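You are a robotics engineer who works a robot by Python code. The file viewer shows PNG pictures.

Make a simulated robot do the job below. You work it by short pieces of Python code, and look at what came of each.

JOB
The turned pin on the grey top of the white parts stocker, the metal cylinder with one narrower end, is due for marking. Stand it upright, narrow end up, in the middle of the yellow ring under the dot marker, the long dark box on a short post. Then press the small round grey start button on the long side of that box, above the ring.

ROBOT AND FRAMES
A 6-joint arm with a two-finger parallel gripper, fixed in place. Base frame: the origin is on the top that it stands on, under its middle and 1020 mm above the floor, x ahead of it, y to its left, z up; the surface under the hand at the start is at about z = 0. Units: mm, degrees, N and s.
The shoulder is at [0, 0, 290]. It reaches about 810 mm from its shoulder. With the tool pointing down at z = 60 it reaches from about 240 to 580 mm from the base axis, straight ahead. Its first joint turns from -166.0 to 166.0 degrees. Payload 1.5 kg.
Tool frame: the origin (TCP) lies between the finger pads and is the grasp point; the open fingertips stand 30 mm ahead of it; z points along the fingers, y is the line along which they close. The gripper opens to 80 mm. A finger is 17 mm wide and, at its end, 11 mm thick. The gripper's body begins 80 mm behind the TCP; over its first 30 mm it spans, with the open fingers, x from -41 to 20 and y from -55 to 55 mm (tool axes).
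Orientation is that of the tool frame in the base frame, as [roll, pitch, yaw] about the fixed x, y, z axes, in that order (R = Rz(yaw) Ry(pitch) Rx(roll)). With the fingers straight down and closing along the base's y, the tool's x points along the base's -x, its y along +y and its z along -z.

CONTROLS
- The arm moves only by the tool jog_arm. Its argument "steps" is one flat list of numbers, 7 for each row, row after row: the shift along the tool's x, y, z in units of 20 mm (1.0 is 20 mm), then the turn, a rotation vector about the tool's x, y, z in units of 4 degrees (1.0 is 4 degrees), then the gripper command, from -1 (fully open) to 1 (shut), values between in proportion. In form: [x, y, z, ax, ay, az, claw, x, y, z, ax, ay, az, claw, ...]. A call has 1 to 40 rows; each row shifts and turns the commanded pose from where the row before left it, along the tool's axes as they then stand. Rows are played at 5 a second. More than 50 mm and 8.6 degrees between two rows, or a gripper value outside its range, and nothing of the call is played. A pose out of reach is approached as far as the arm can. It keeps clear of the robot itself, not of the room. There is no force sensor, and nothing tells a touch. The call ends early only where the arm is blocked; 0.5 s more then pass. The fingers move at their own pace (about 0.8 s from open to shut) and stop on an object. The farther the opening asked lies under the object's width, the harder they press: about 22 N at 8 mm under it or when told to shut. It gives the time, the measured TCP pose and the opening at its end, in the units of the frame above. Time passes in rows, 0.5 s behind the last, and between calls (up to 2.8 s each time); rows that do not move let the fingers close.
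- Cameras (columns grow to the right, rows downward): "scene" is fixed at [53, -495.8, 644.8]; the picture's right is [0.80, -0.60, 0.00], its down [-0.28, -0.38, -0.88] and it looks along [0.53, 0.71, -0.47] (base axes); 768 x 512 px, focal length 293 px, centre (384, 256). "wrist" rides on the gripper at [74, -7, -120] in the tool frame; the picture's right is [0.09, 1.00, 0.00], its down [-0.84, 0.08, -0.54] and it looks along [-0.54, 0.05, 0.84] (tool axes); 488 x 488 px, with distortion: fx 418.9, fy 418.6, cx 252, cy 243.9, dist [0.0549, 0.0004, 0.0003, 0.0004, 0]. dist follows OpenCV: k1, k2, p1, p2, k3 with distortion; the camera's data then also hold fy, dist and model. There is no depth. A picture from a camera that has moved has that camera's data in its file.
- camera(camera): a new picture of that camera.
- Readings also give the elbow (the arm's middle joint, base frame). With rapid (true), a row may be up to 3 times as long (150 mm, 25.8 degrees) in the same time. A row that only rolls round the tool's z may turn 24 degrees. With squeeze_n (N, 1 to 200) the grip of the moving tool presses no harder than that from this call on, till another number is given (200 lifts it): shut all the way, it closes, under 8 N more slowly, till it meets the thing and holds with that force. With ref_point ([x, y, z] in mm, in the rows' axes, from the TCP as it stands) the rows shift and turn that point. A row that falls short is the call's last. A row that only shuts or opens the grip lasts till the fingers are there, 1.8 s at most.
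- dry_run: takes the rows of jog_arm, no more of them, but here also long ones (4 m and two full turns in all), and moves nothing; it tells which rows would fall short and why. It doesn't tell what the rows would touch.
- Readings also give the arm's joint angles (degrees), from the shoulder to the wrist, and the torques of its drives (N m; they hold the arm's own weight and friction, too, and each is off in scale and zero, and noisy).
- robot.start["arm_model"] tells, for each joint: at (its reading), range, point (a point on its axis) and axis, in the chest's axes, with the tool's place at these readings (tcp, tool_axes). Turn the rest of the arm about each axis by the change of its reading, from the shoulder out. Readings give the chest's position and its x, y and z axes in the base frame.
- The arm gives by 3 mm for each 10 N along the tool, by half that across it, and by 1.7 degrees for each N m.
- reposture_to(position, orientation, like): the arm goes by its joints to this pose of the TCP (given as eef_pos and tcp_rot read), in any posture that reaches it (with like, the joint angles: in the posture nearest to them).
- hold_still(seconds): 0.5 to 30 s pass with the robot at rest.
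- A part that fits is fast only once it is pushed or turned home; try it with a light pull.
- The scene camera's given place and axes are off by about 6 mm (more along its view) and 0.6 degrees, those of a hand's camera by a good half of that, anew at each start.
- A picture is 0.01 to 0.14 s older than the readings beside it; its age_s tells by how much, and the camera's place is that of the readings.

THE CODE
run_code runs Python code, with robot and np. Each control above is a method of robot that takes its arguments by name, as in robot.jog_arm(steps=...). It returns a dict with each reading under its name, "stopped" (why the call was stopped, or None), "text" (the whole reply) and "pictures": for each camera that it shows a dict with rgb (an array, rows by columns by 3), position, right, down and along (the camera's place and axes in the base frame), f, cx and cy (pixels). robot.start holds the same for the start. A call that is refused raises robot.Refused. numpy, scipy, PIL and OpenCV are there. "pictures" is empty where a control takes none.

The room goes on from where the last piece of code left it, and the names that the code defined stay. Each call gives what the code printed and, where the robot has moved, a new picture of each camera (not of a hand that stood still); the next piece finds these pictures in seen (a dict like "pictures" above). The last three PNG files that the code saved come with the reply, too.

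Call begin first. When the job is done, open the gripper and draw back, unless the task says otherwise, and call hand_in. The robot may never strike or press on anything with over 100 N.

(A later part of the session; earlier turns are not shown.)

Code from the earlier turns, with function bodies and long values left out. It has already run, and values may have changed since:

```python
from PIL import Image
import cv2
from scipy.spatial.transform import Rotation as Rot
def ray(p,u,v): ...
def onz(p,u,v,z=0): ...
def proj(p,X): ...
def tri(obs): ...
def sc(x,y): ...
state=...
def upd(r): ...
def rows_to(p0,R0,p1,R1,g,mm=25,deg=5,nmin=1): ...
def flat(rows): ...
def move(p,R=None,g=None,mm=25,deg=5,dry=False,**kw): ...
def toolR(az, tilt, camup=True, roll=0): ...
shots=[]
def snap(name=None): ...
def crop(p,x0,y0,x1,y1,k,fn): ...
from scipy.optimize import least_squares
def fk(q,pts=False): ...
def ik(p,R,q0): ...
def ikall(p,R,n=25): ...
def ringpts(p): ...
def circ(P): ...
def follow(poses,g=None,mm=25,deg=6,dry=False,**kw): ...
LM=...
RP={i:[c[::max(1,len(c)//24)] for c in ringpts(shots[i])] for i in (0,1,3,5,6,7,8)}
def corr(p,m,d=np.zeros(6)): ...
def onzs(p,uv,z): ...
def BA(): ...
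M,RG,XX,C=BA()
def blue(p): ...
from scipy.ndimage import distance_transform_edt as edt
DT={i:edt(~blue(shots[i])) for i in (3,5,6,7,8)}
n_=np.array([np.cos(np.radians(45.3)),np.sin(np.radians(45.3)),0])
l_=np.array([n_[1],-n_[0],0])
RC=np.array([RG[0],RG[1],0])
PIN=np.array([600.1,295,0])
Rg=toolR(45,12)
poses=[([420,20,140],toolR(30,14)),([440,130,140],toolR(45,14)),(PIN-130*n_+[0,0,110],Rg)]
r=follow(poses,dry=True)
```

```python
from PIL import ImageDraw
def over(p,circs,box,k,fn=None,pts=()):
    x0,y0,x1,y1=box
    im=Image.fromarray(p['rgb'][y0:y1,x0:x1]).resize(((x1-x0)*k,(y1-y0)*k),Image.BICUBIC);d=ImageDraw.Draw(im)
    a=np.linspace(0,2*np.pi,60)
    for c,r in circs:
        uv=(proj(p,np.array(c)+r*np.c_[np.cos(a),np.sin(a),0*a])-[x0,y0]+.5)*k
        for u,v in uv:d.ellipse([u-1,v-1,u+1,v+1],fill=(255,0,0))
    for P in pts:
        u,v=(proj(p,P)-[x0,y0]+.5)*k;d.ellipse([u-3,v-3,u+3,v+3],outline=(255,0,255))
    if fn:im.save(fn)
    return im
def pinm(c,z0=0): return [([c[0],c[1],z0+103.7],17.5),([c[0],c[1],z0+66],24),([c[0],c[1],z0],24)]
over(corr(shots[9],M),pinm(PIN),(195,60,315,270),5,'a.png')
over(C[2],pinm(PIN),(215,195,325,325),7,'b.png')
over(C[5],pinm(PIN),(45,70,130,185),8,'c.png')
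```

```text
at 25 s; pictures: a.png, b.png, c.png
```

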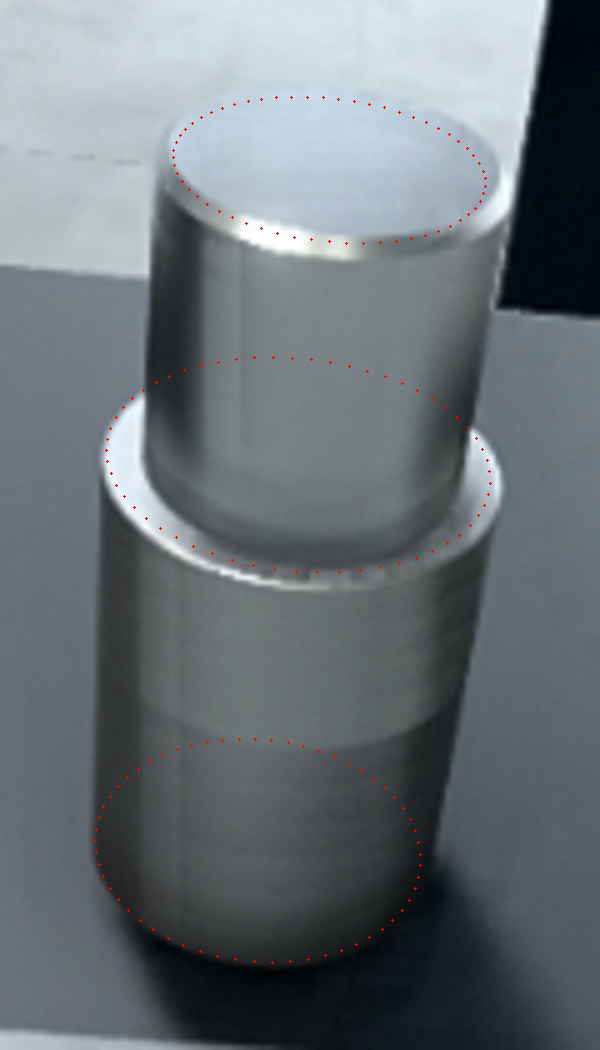

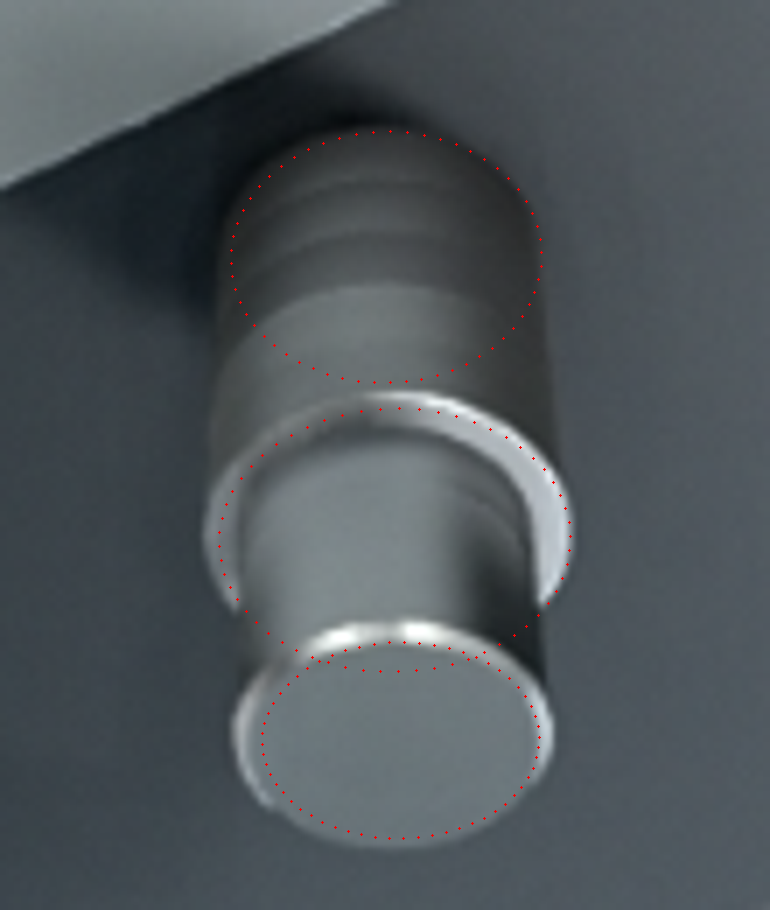

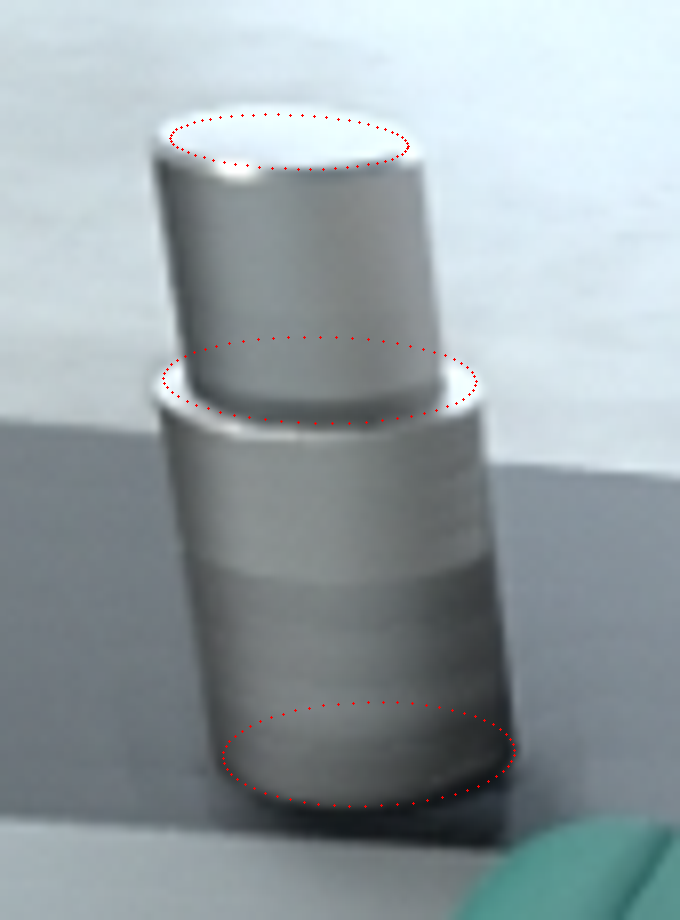

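```python
PIN=np.array([600.3,294.6,0]);n45=np.array([1,1,0])/np.sqrt(2)
move(PIN-75*n45+[0,0,56],Rg,mm=15)
move(PIN-75*n45+[0,0,53],Rg,mm=15)
p=snap()
def pinm(c,z0=0): return [([c[0],c[1],z0+103.7],18.5),([c[0],c[1],z0+65],25),([c[0],c[1],z0+1],25)]
over(corr(p,M),pinm(PIN),(170,0,350,280),4,'a.png')
```

```text
{'stopped': None, 't': 26.1, 'eef_pos': [545.9, 241.1, 54.6], 'tcp_rot': [-178.9, -78.0, 43.9], 'width': 80.0, 'joint angles': [-12.3, 70.3, 0.0, 93.4, 122.8, 76.1, -11.5], 'joint torques': [-0.32, -11.8, 0.23, -2.11, 0.19, 0.72, -0.03]}
{'stopped': None, 't': 26.6, 'eef_pos': [547.7, 241.5, 55.1], 'tcp_rot': [178.7, -78.1, 46.2], 'width': 80.0, 'joint angles': [-12.4, 70.6, 0.0, 93.0, 123.0, 76.0, -11.9], 'joint torques': [0.07, -11.13, 0.17, -2.25, 0.1, 0.76, 0.0]}
shot 10 [468.9 173.1 151.7]
at 27 s; pictures: scene, wrist, w10.png, a.png
```

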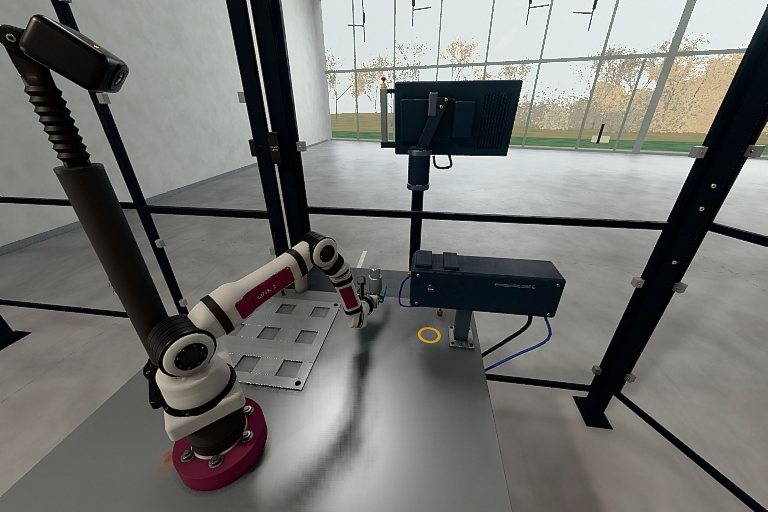

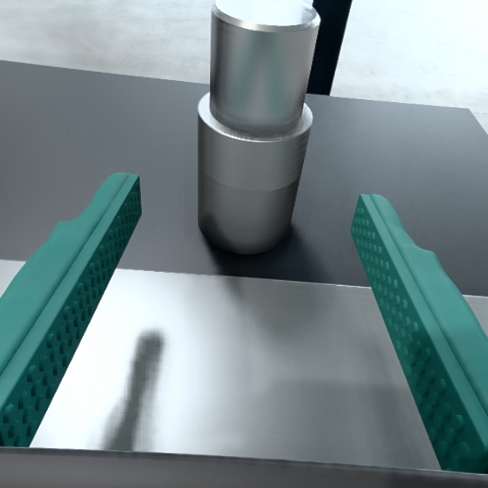

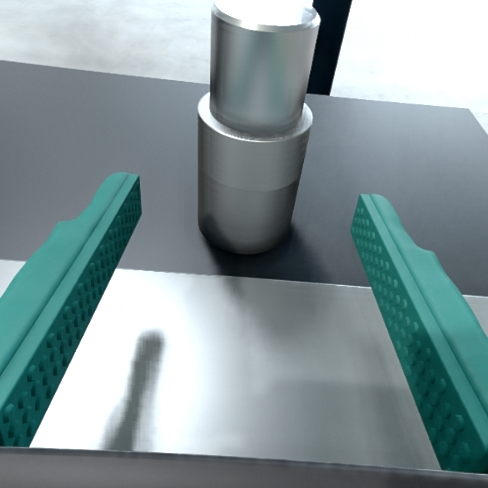

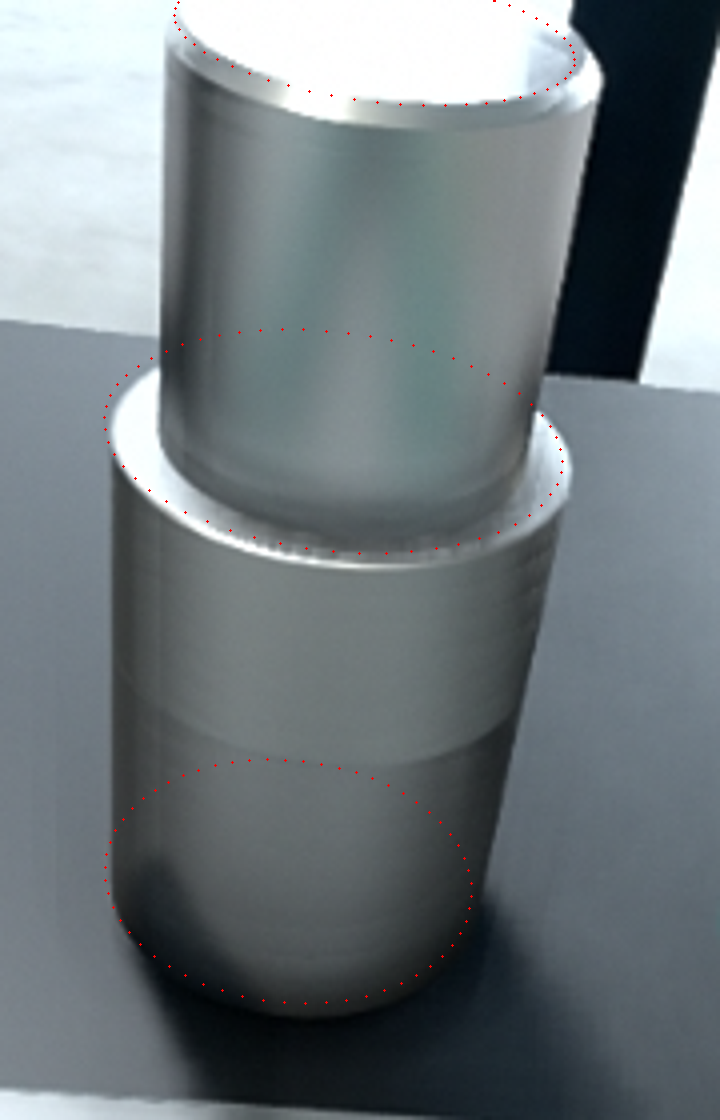

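```python
PIN=np.array([600.5,294.0,0])
move(PIN+[0,0,52.5],Rg,mm=10)
p=snap()
```

```text
{'stopped': None, 't': 28.7, 'eef_pos': [601.3, 293.5, 51.5], 'tcp_rot': [178.8, -78.0, 46.1], 'width': 80.0, 'joint angles': [-17.3, 77.4, 0.0, 72.6, 128.5, 61.0, 0.4], 'joint torques': [-0.36, -12.34, 0.24, -3.12, 0.26, 0.74, -0.03]}
shot 11 [523.6 226.1 149.2]
at 29 s; pictures: scene, wrist, w11.png
```

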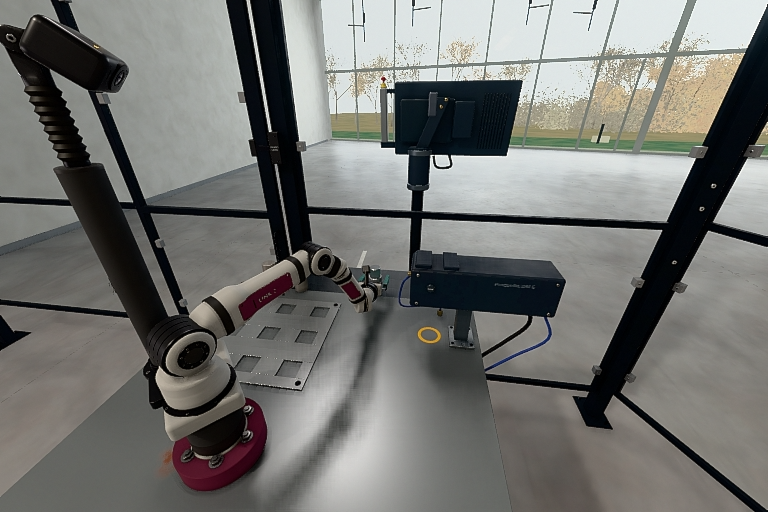

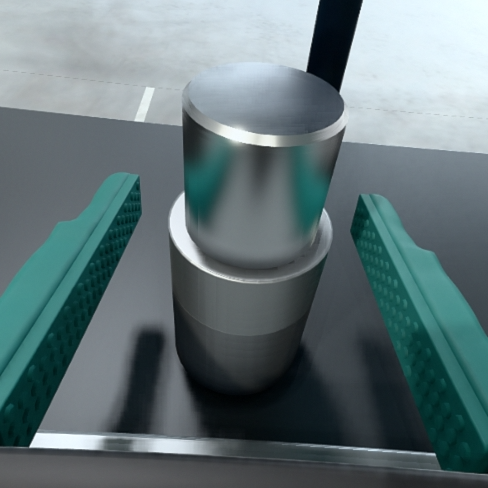

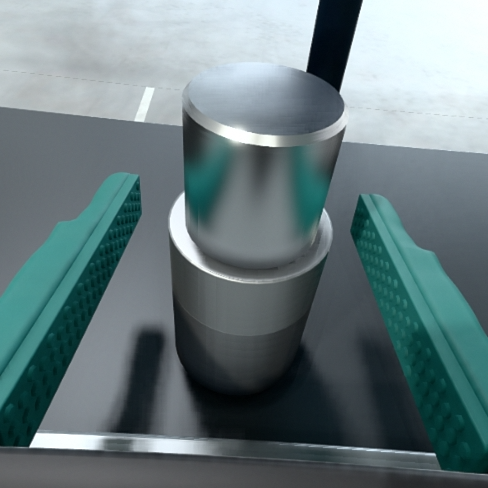

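```python
over(corr(shots[11],M),pinm(PIN),(140,40,370,420),3,'a.png')
def grip(gs,**kw):
    r=robot.jog_arm(steps=flat([[0]*6+[g] for g in gs]),**kw);state['g']=gs[-1];upd(r);return r
grip([-0.7,-0.5,-0.35,-0.25,-0.15,0,1,1])
p=snap();grasp=(state['pos'].copy(),state['R'])
```

```text
{'stopped': None, 't': 30.7, 'eef_pos': [601.3, 293.5, 51.3], 'tcp_rot': [-179.7, -78.0, 44.6], 'width': 49.5, 'joint angles': [-17.3, 77.4, 0.0, 72.5, 128.4, 60.9, 0.8], 'joint torques': [-0.09, -12.34, 0.2, -3.12, 0.22, 0.69, 0.02]}
shot 12 [523.1 226.5 149.9]
at 31 s; pictures: scene, wrist, a.png, w12.png
```

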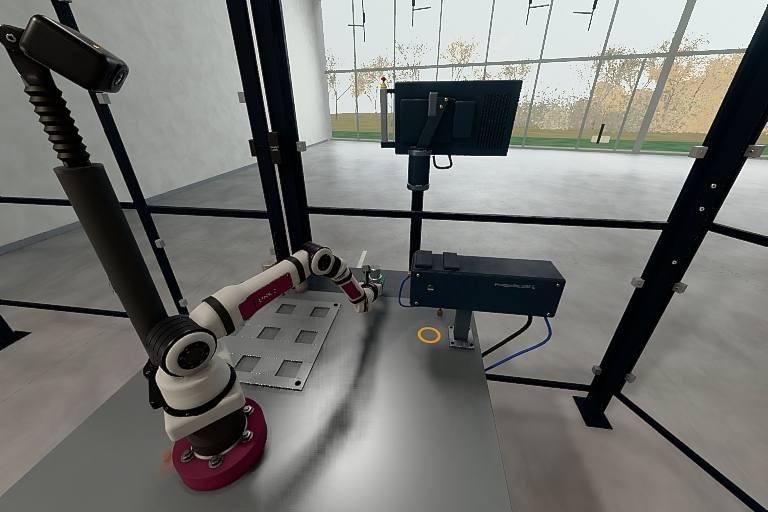

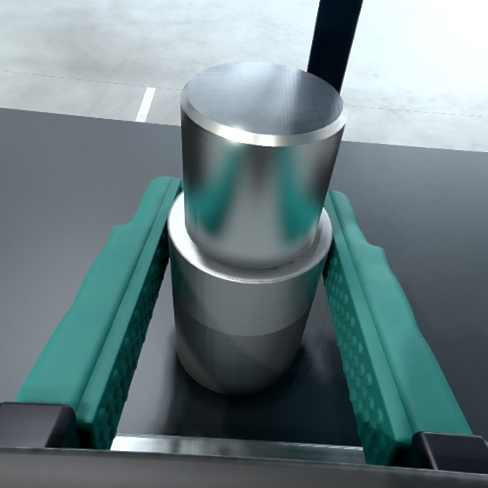

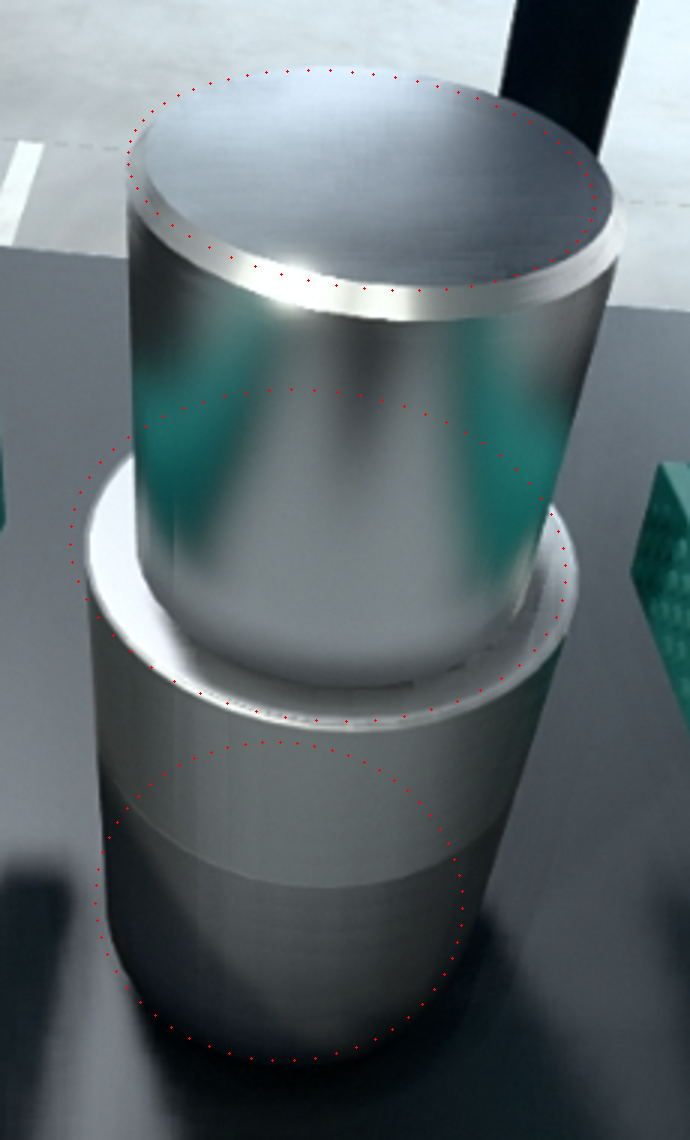

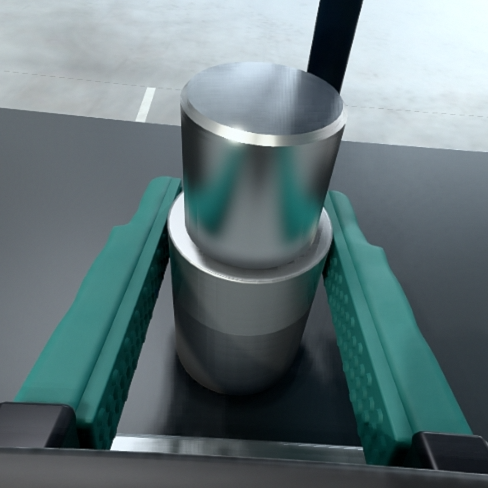

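```python
move(state['pos']+[0,0,30],Rg,mm=4)
p=snap()
Image.fromarray(np.hstack([shots[12]['rgb'],p['rgb']])).resize((1464,732),Image.BICUBIC).save('a.png')
```

```text
{'stopped': None, 't': 32.7, 'eef_pos': [599.7, 294.3, 82.1], 'tcp_rot': [-179.6, -77.9, 44.5], 'width': 49.5, 'joint angles': [-17.3, 72.1, 0.0, 76.7, 128.3, 59.7, 2.1], 'joint torques': [0.06, -15.04, 0.27, -5.09, 0.4, 1.66, 0.02]}
shot 13 [522.4 226.5 180.1]
at 33 s; pictures: scene, wrist, w13.png, a.png
```

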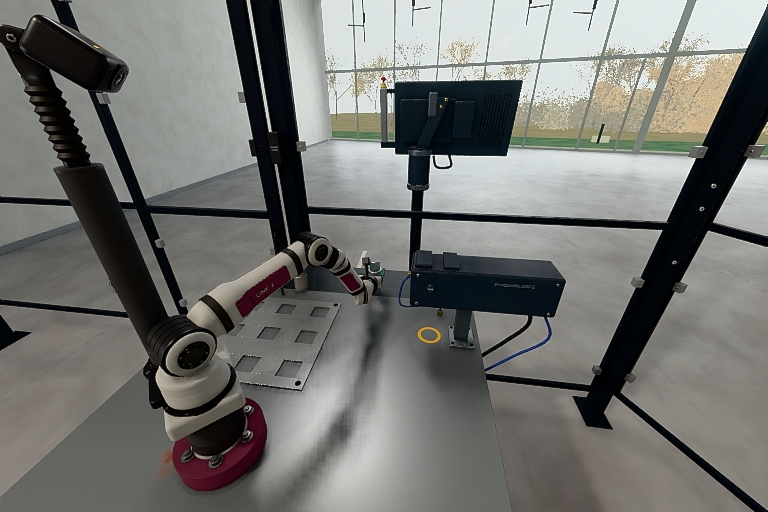

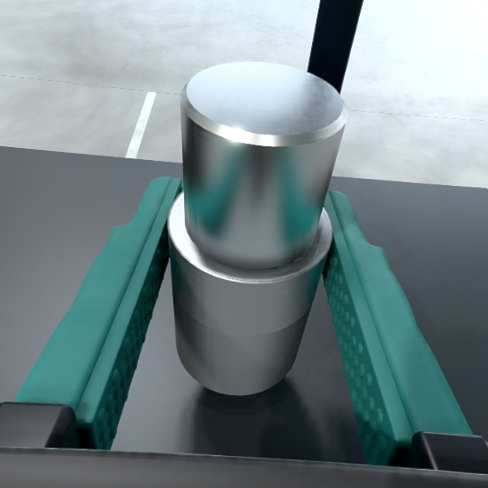

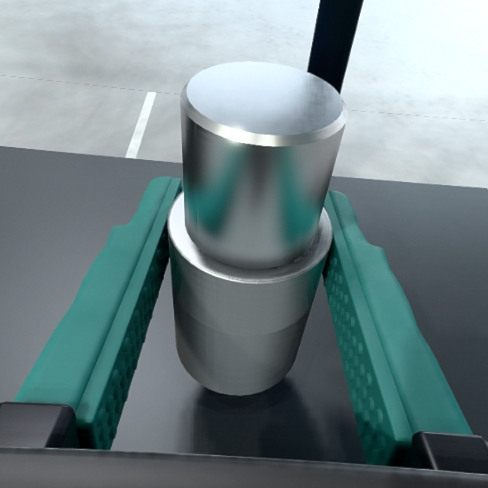

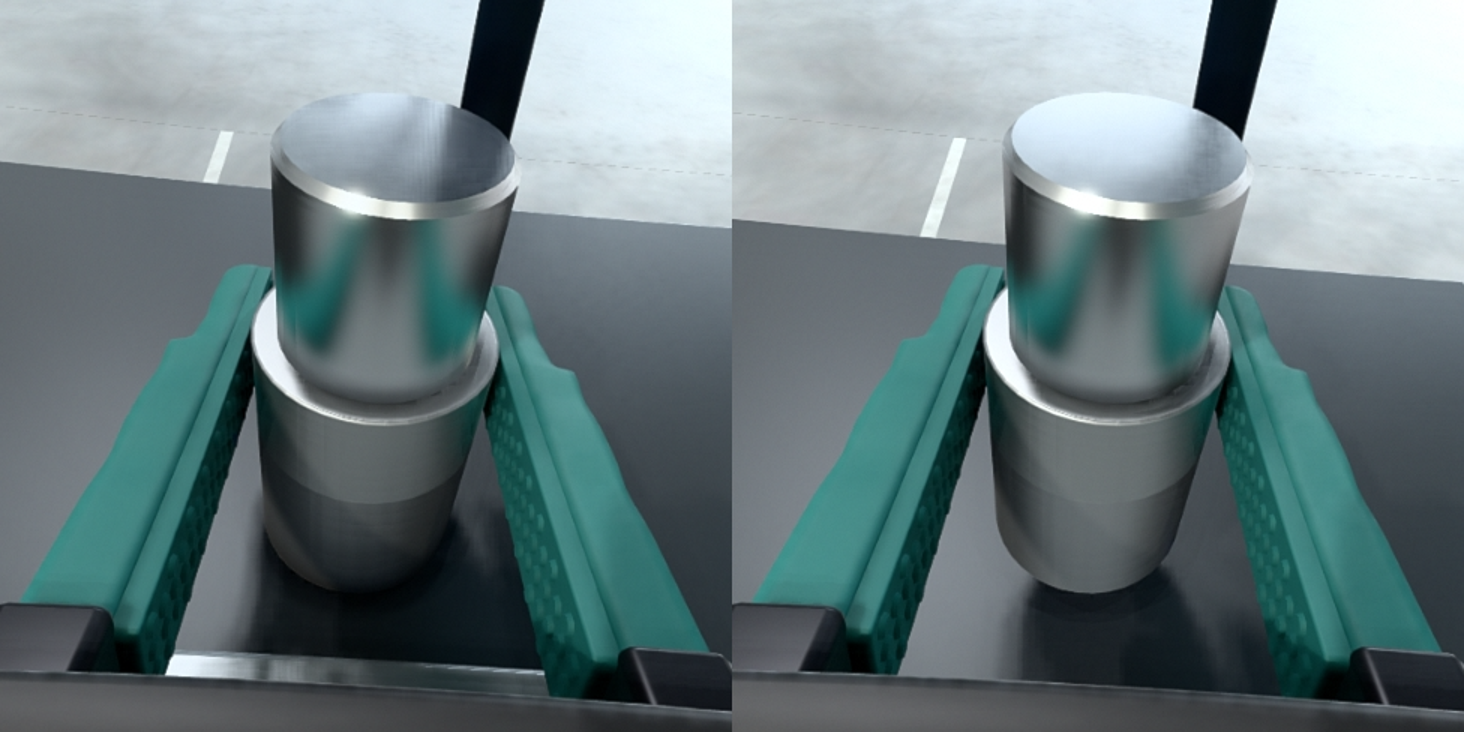

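```python
poses=[([520,213,88],Rg),([440,80,88],Rg),([440,-50,88],Rg),(RC-130*n45+[0,0,75],Rg)]
r=follow(poses,dry=True,mm=15)
if 'every row is in reach' in r['text']:
    follow(poses,mm=15);snap()
```

```text
34 every row is in reach
{'stopped': None, 't': 39.9, 'eef_pos': [501.2, -111.6, 75.2], 'tcp_rot': [-179.7, -78.0, 45.1], 'width': 49.5, 'joint angles': [37.8, 70.4, 0.0, 84.6, 64.1, 90.9, -1.3], 'joint torques': [-0.25, -13.75, 0.22, -2.96, 0.75, 1.65, 0.0]}
shot 14 [ 424.2 -180.1  172. ]
at 40 s; pictures: scene, wrist, w14.png
```

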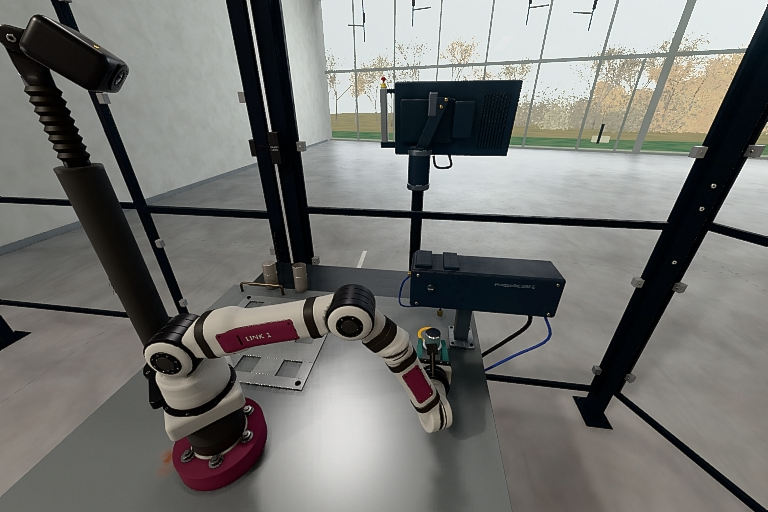

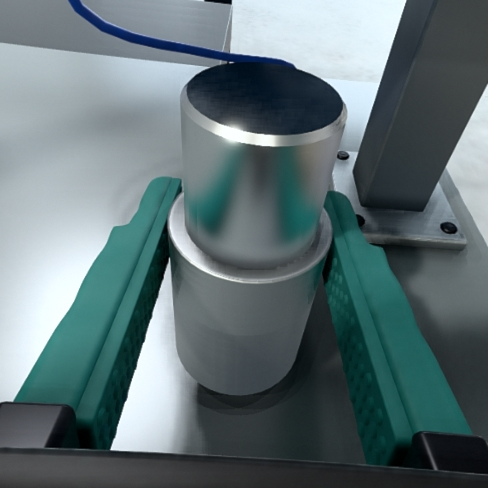

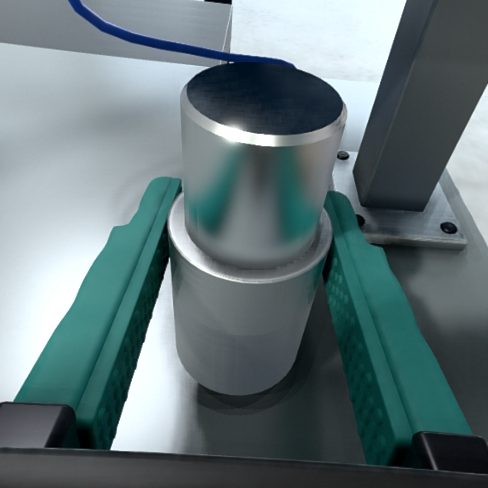

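```python
move(RC-90*n45+[0,0,58.5],Rg,mm=8)
move(RC-60*n45+[0,0,57.5],Rg,mm=8);snap()
move(RC-32*n45+[0,0,57.5],Rg,mm=6);p=snap()
over(corr(p,M),[([*RG[:3]],RG[3]),([*RG[:3]],RG[4])],(100,0,420,420),2,'a.png',pts=[XX['stylus'],XX['b1']])
```

```text
{'stopped': None, 't': 41.5, 'eef_pos': [524.0, -82.9, 58.4], 'tcp_rot': [-179.9, -78.0, 45.0], 'width': 49.5, 'joint angles': [33.0, 73.3, 0.0, 82.3, 70.1, 88.1, -1.0], 'joint torques': [0.05, -14.0, 0.27, -2.76, 0.76, 1.68, 0.01]}
{'stopped': None, 't': 42.6, 'eef_pos': [548.3, -61.0, 57.3], 'tcp_rot': [-179.8, -78.0, 45.0], 'width': 49.5, 'joint angles': [28.9, 74.2, 0.0, 79.4, 74.1, 85.6, 1.9], 'joint torques': [0.03, -14.45, 0.21, -3.13, 0.79, 1.6, -0.02]}
shot 15 [ 470.4 -129.3  157.2]
{'stopped': None, 't': 44.0, 'eef_pos': [564.7, -37.0, 57.7], 'tcp_rot': [177.8, -78.0, 46.7], 'width': 49.5, 'joint angles': [25.3, 74.5, 0.0, 78.4, 78.8, 83.2, 2.5], 'joint torques': [-0.11, -14.65, 0.23, -3.22, 0.79, 1.64, -0.02]}
shot 16 [ 486.  -105.7  155.6]
at 44 s; pictures: scene, wrist, w15.png, w16.png, a.png
```

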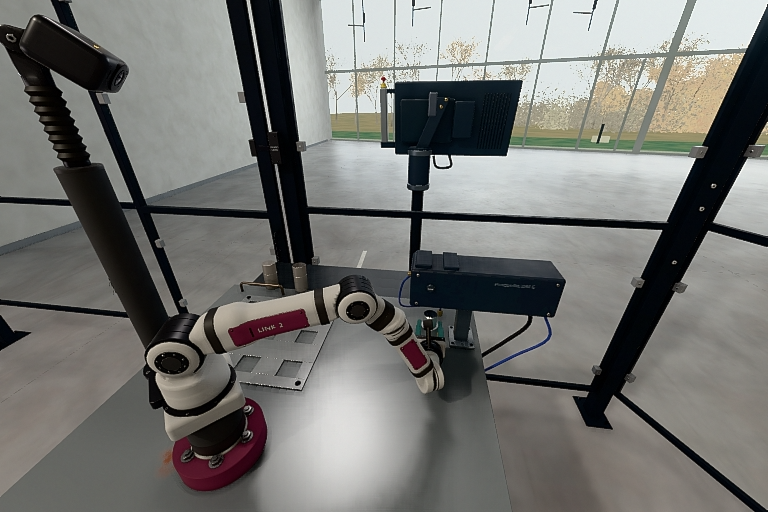

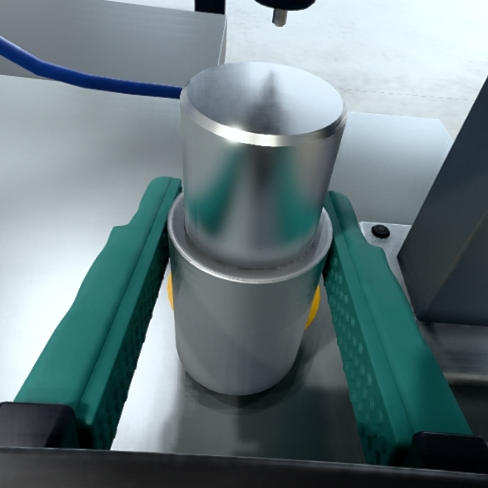

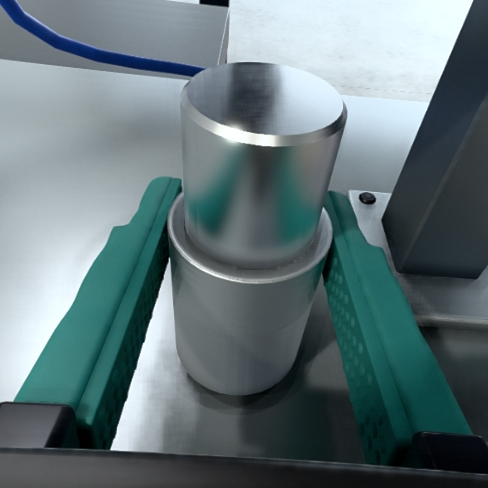

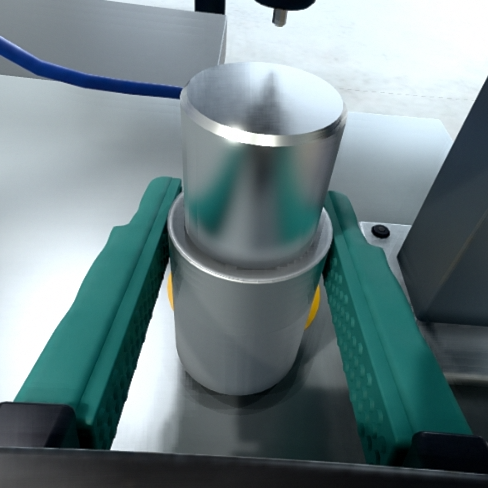

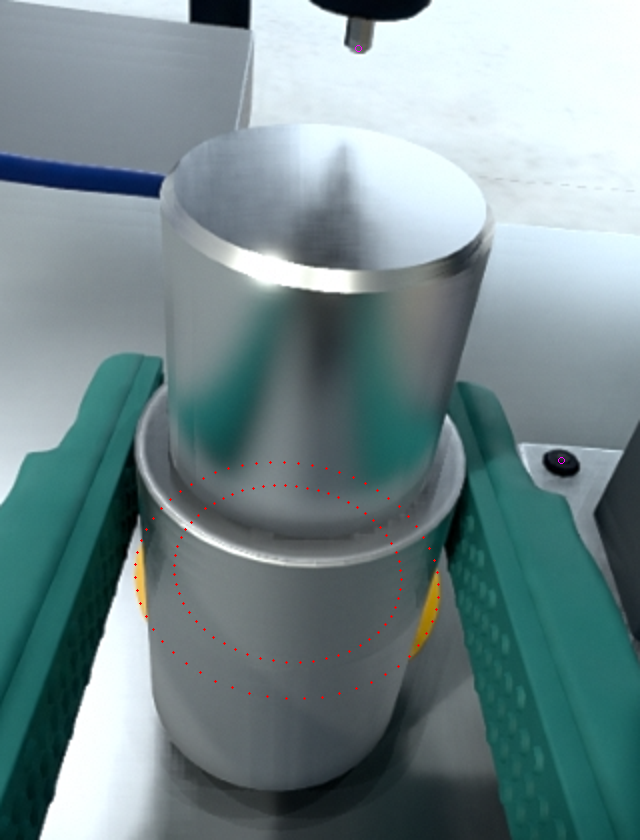

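```python
move(RC+[0,0,57],Rg,mm=5);p=snap()
over(corr(p,M),[([*RG[:3]],RG[3]),([*RG[:3]],RG[4])],(130,20,390,460),2,'a.png',pts=[XX['stylus'],XX['b1']])
```

```text
{'stopped': None, 't': 45.8, 'eef_pos': [590.6, -21.4, 58.7], 'tcp_rot': [-179.4, -77.9, 44.7], 'width': 49.5, 'joint angles': [22.2, 76.9, 0.0, 71.8, 80.3, 80.4, 8.4], 'joint torques': [-0.02, -15.2, 0.24, -3.84, 0.93, 1.64, 0.0]}
shot 17 [513.4 -88.3 155.5]
at 46 s; pictures: scene, wrist, w17.png, a.png
```

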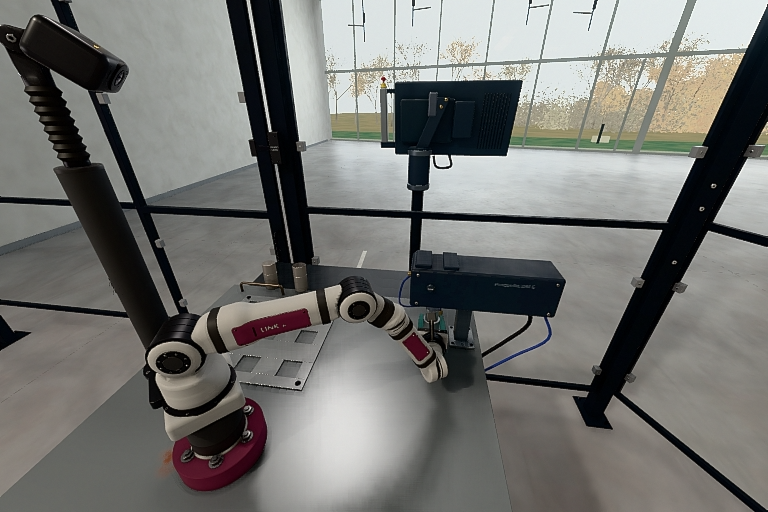

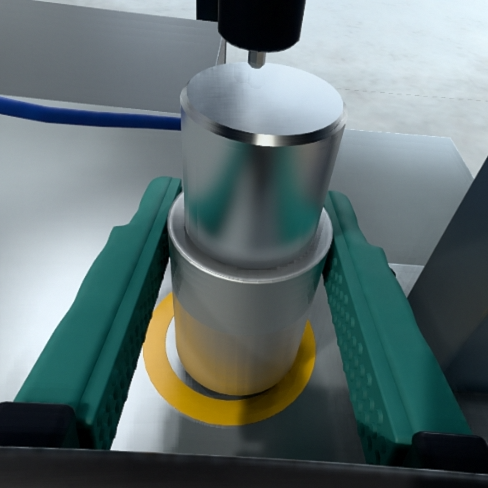

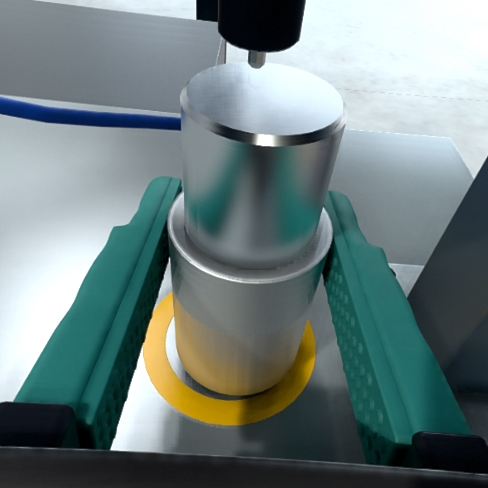

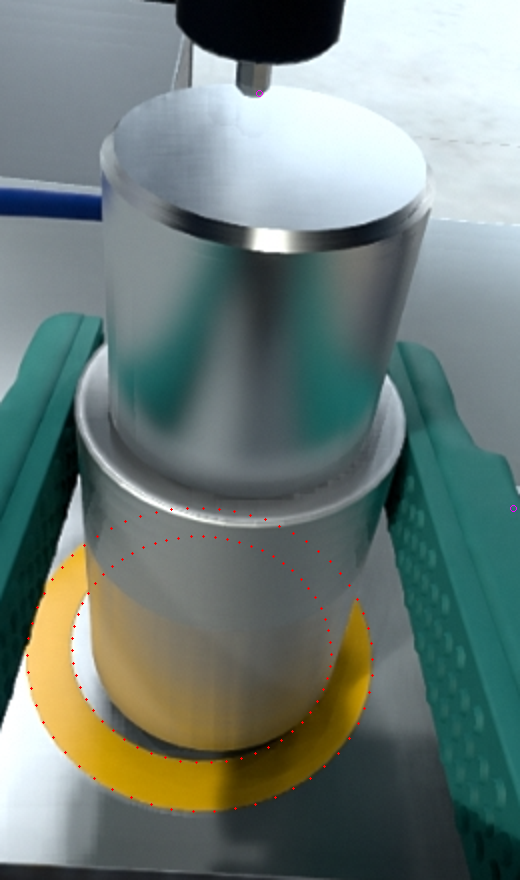

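```python
move(RC+[0,0,55],Rg,mm=2);p=snap()
over(corr(p,M),[([*RG[:3]],RG[3]),([*RG[:3]],RG[4])],(130,260,350,450),4,'a.png')
```

```text
{'stopped': None, 't': 46.6, 'eef_pos': [588.6, -17.3, 55.5], 'tcp_rot': [-179.1, -78.5, 43.8], 'width': 49.5, 'joint angles': [21.7, 77.2, 0.0, 72.9, 81.9, 80.7, 6.7], 'joint torques': [-0.19, -14.55, 0.2, -3.9, 0.7, 1.59, 0.06]}
shot 18 [512.1 -84.4 151.3]
at 47 s; pictures: scene, wrist, w18.png, a.png
```

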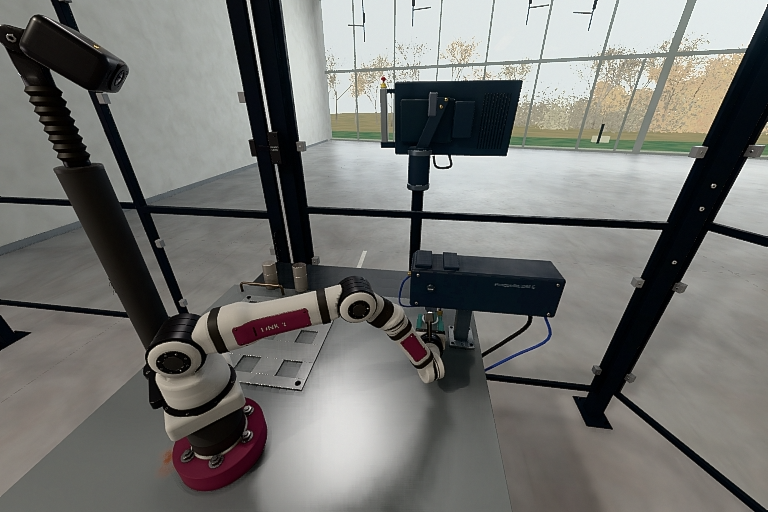

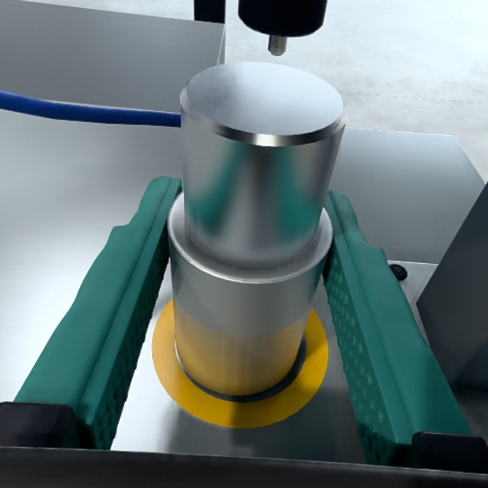

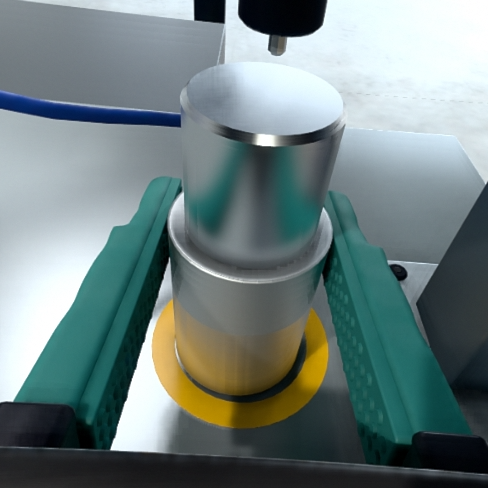

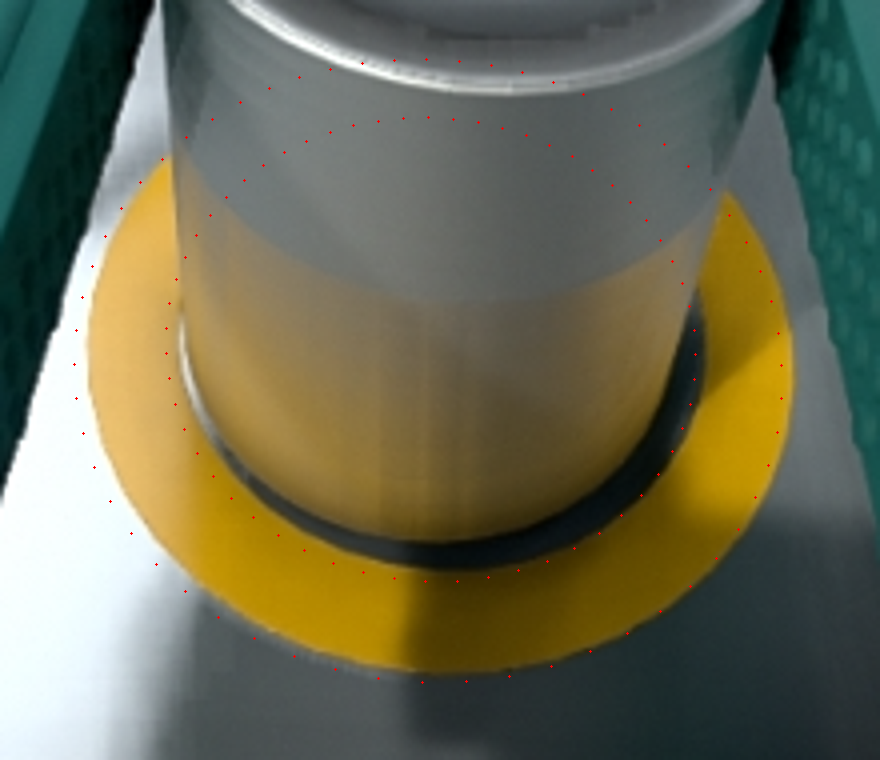

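```python
l45=np.array([1,-1,0])/np.sqrt(2)
def nudge(d,mm=1.5): return move(state['pos']+d,state['R'],mm=mm)
nudge(l45*1.0+[0,0,-2.5])
nudge(np.array([0,0,-2.0]))
p=snap();crop(p,130,260,350,450,4,'a.png')
```

```text
{'stopped': None, 't': 47.3, 'eef_pos': [590.1, -18.9, 53.8], 'tcp_rot': [-179.5, -78.4, 44.2], 'width': 49.5, 'joint angles': [21.8, 77.5, 0.0, 72.1, 81.6, 80.7, 7.1], 'joint torques': [0.97, -9.78, 0.26, -2.42, 0.54, 0.05, 0.01]}
{'stopped': None, 't': 47.8, 'eef_pos': [590.4, -19.1, 53.7], 'tcp_rot': [-179.6, -78.5, 44.2], 'width': 49.5, 'joint angles': [21.8, 77.6, 0.0, 72.0, 81.7, 80.8, 7.0], 'joint torques': [0.01, -6.4, 0.24, -0.37, -0.16, -1.06, -0.04]}
shot 19 [511.7 -87.3 151.1]
at 48 s; pictures: scene, wrist, w19.png, a.png
```

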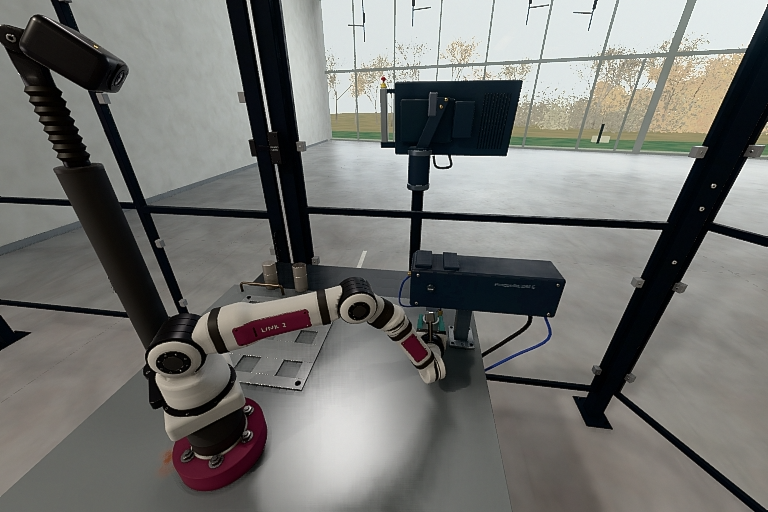

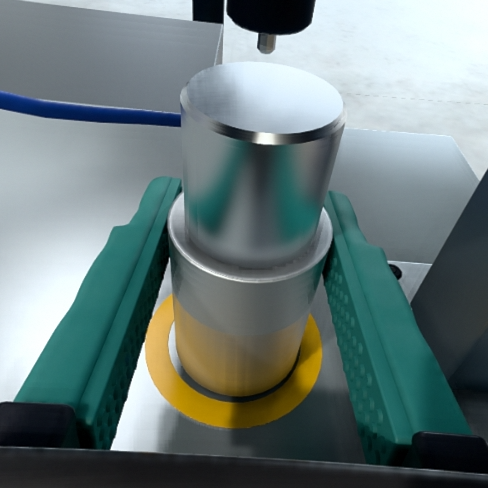

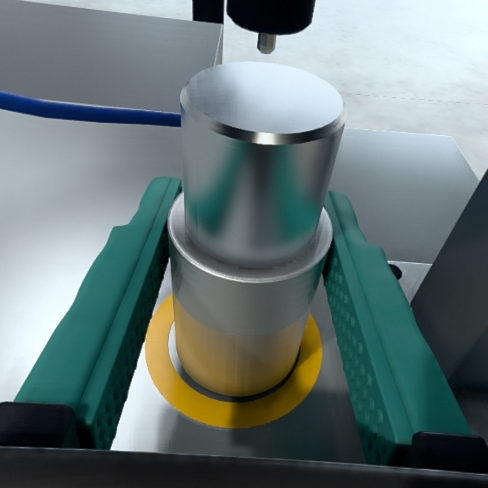

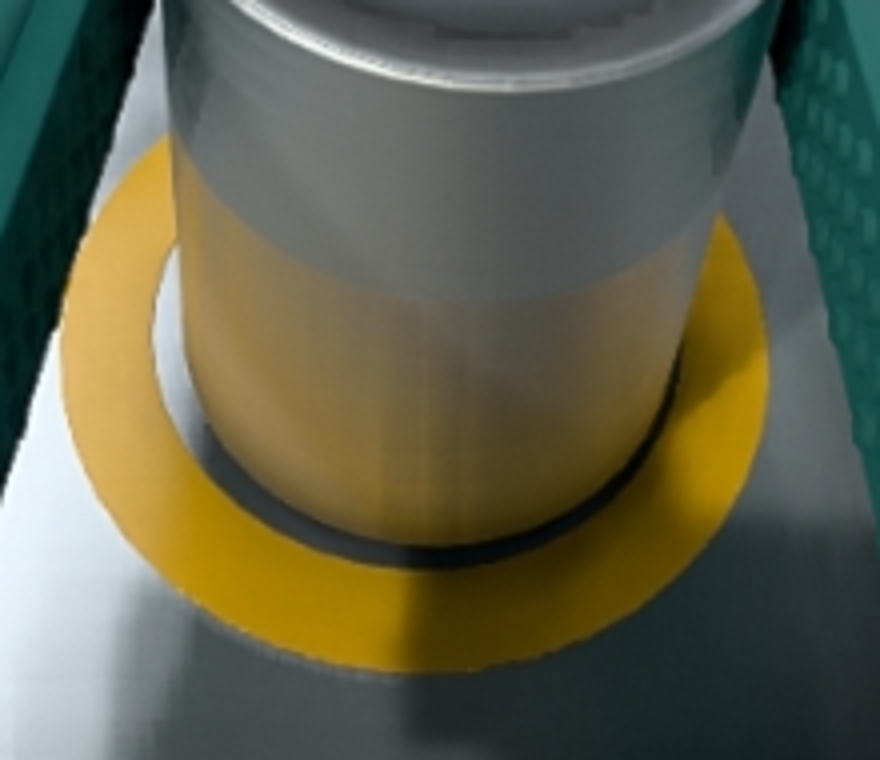

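```python
nudge(np.array([0,0,2.0]))
grip([0,-0.1,-0.2,-0.3,-0.4,-0.5,-0.65,-0.8,-0.8])
p=snap()
```

```text
{'stopped': None, 't': 48.4, 'eef_pos': [590.4, -19.1, 53.7], 'tcp_rot': [-179.6, -78.4, 44.3], 'width': 49.5, 'joint angles': [21.8, 77.6, 0.0, 72.0, 81.7, 80.8, 7.0], 'joint torques': [-0.43, -9.54, 0.23, -1.85, -0.18, 0.33, 0.03]}
{'stopped': None, 't': 51.0, 'eef_pos': [589.7, -18.9, 52.2], 'tcp_rot': [179.4, -78.0, 45.3], 'width': 71.6, 'joint angles': [21.8, 77.7, 0.0, 71.9, 81.5, 80.3, 7.1], 'joint torques': [-0.13, -12.01, 0.21, -2.7, 0.38, 0.78, 0.01]}
shot 20 [512.2 -86.1 149. ]
at 51 s; pictures: scene, wrist, w20.png
```

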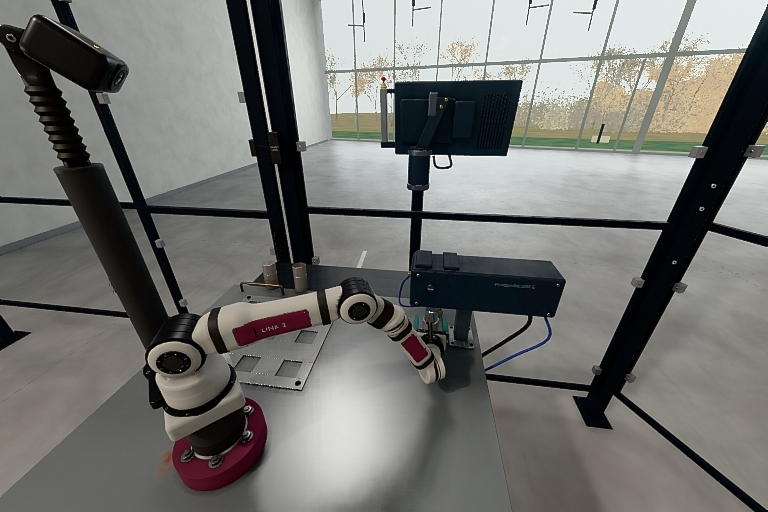

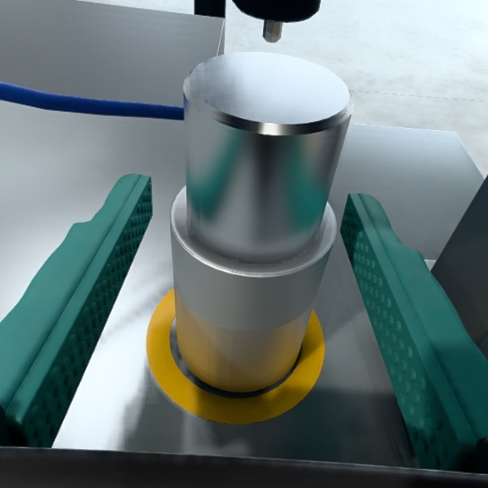

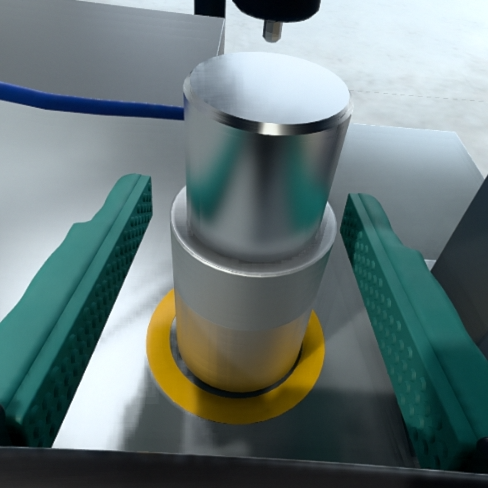

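```python
move(RC-70*n45+[0,0,56],Rg,mm=10)
move(RC-160*n45+[0,0,70],Rg,mm=20);snap()
Rb=toolR(45.3,0)
move(RC-160*n45+10*l45+[0,0,165],Rb,mm=20);snap()
move(RC-125*n45+10*l45+[0,0,216],Rb,mm=15);snap()
```

```text
{'stopped': None, 't': 52.9, 'eef_pos': [537.0, -67.8, 57.6], 'tcp_rot': [179.4, -78.0, 45.3], 'width': 71.6, 'joint angles': [30.3, 74.0, 0.0, 81.1, 73.3, 86.6, -0.1], 'joint torques': [0.11, -11.16, 0.24, -2.53, 0.28, 0.89, 0.06]}
{'stopped': None, 't': 54.3, 'eef_pos': [479.6, -130.4, 67.6], 'tcp_rot': [-178.3, -78.0, 43.4], 'width': 71.6, 'joint angles': [41.5, 71.1, 0.0, 85.3, 60.4, 92.8, -3.2], 'joint torques': [0.02, -11.43, 0.19, -2.22, 0.26, 0.85, 0.06]}
shot 21 [ 402.9 -197.6  166.1]
{'stopped': None, 't': 55.6, 'eef_pos': [482.0, -138.9, 165.1], 'tcp_rot': [75.8, -89.9, 149.5], 'width': 71.6, 'joint angles': [42.6, 63.4, 0.0, 88.4, 57.2, 108.2, -6.6], 'joint torques': [-0.02, -10.57, 0.17, -2.45, 0.34, 0.84, -0.02]}
shot 22 [ 392.  -218.6  239.8]
{'stopped': None, 't': 57.0, 'eef_pos': [508.4, -113.0, 216.2], 'tcp_rot': [60.5, -89.9, 165.0], 'width': 71.6, 'joint angles': [38.0, 55.9, 0.0, 90.8, 62.7, 104.5, 0.2], 'joint torques': [-0.06, -10.42, 0.25, -2.78, 0.48, 0.89, -0.03]}
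shot 23 [ 418.3 -194.2  289.7]
at 57 s; pictures: scene, wrist, w21.png, w22.png, w23.png
```

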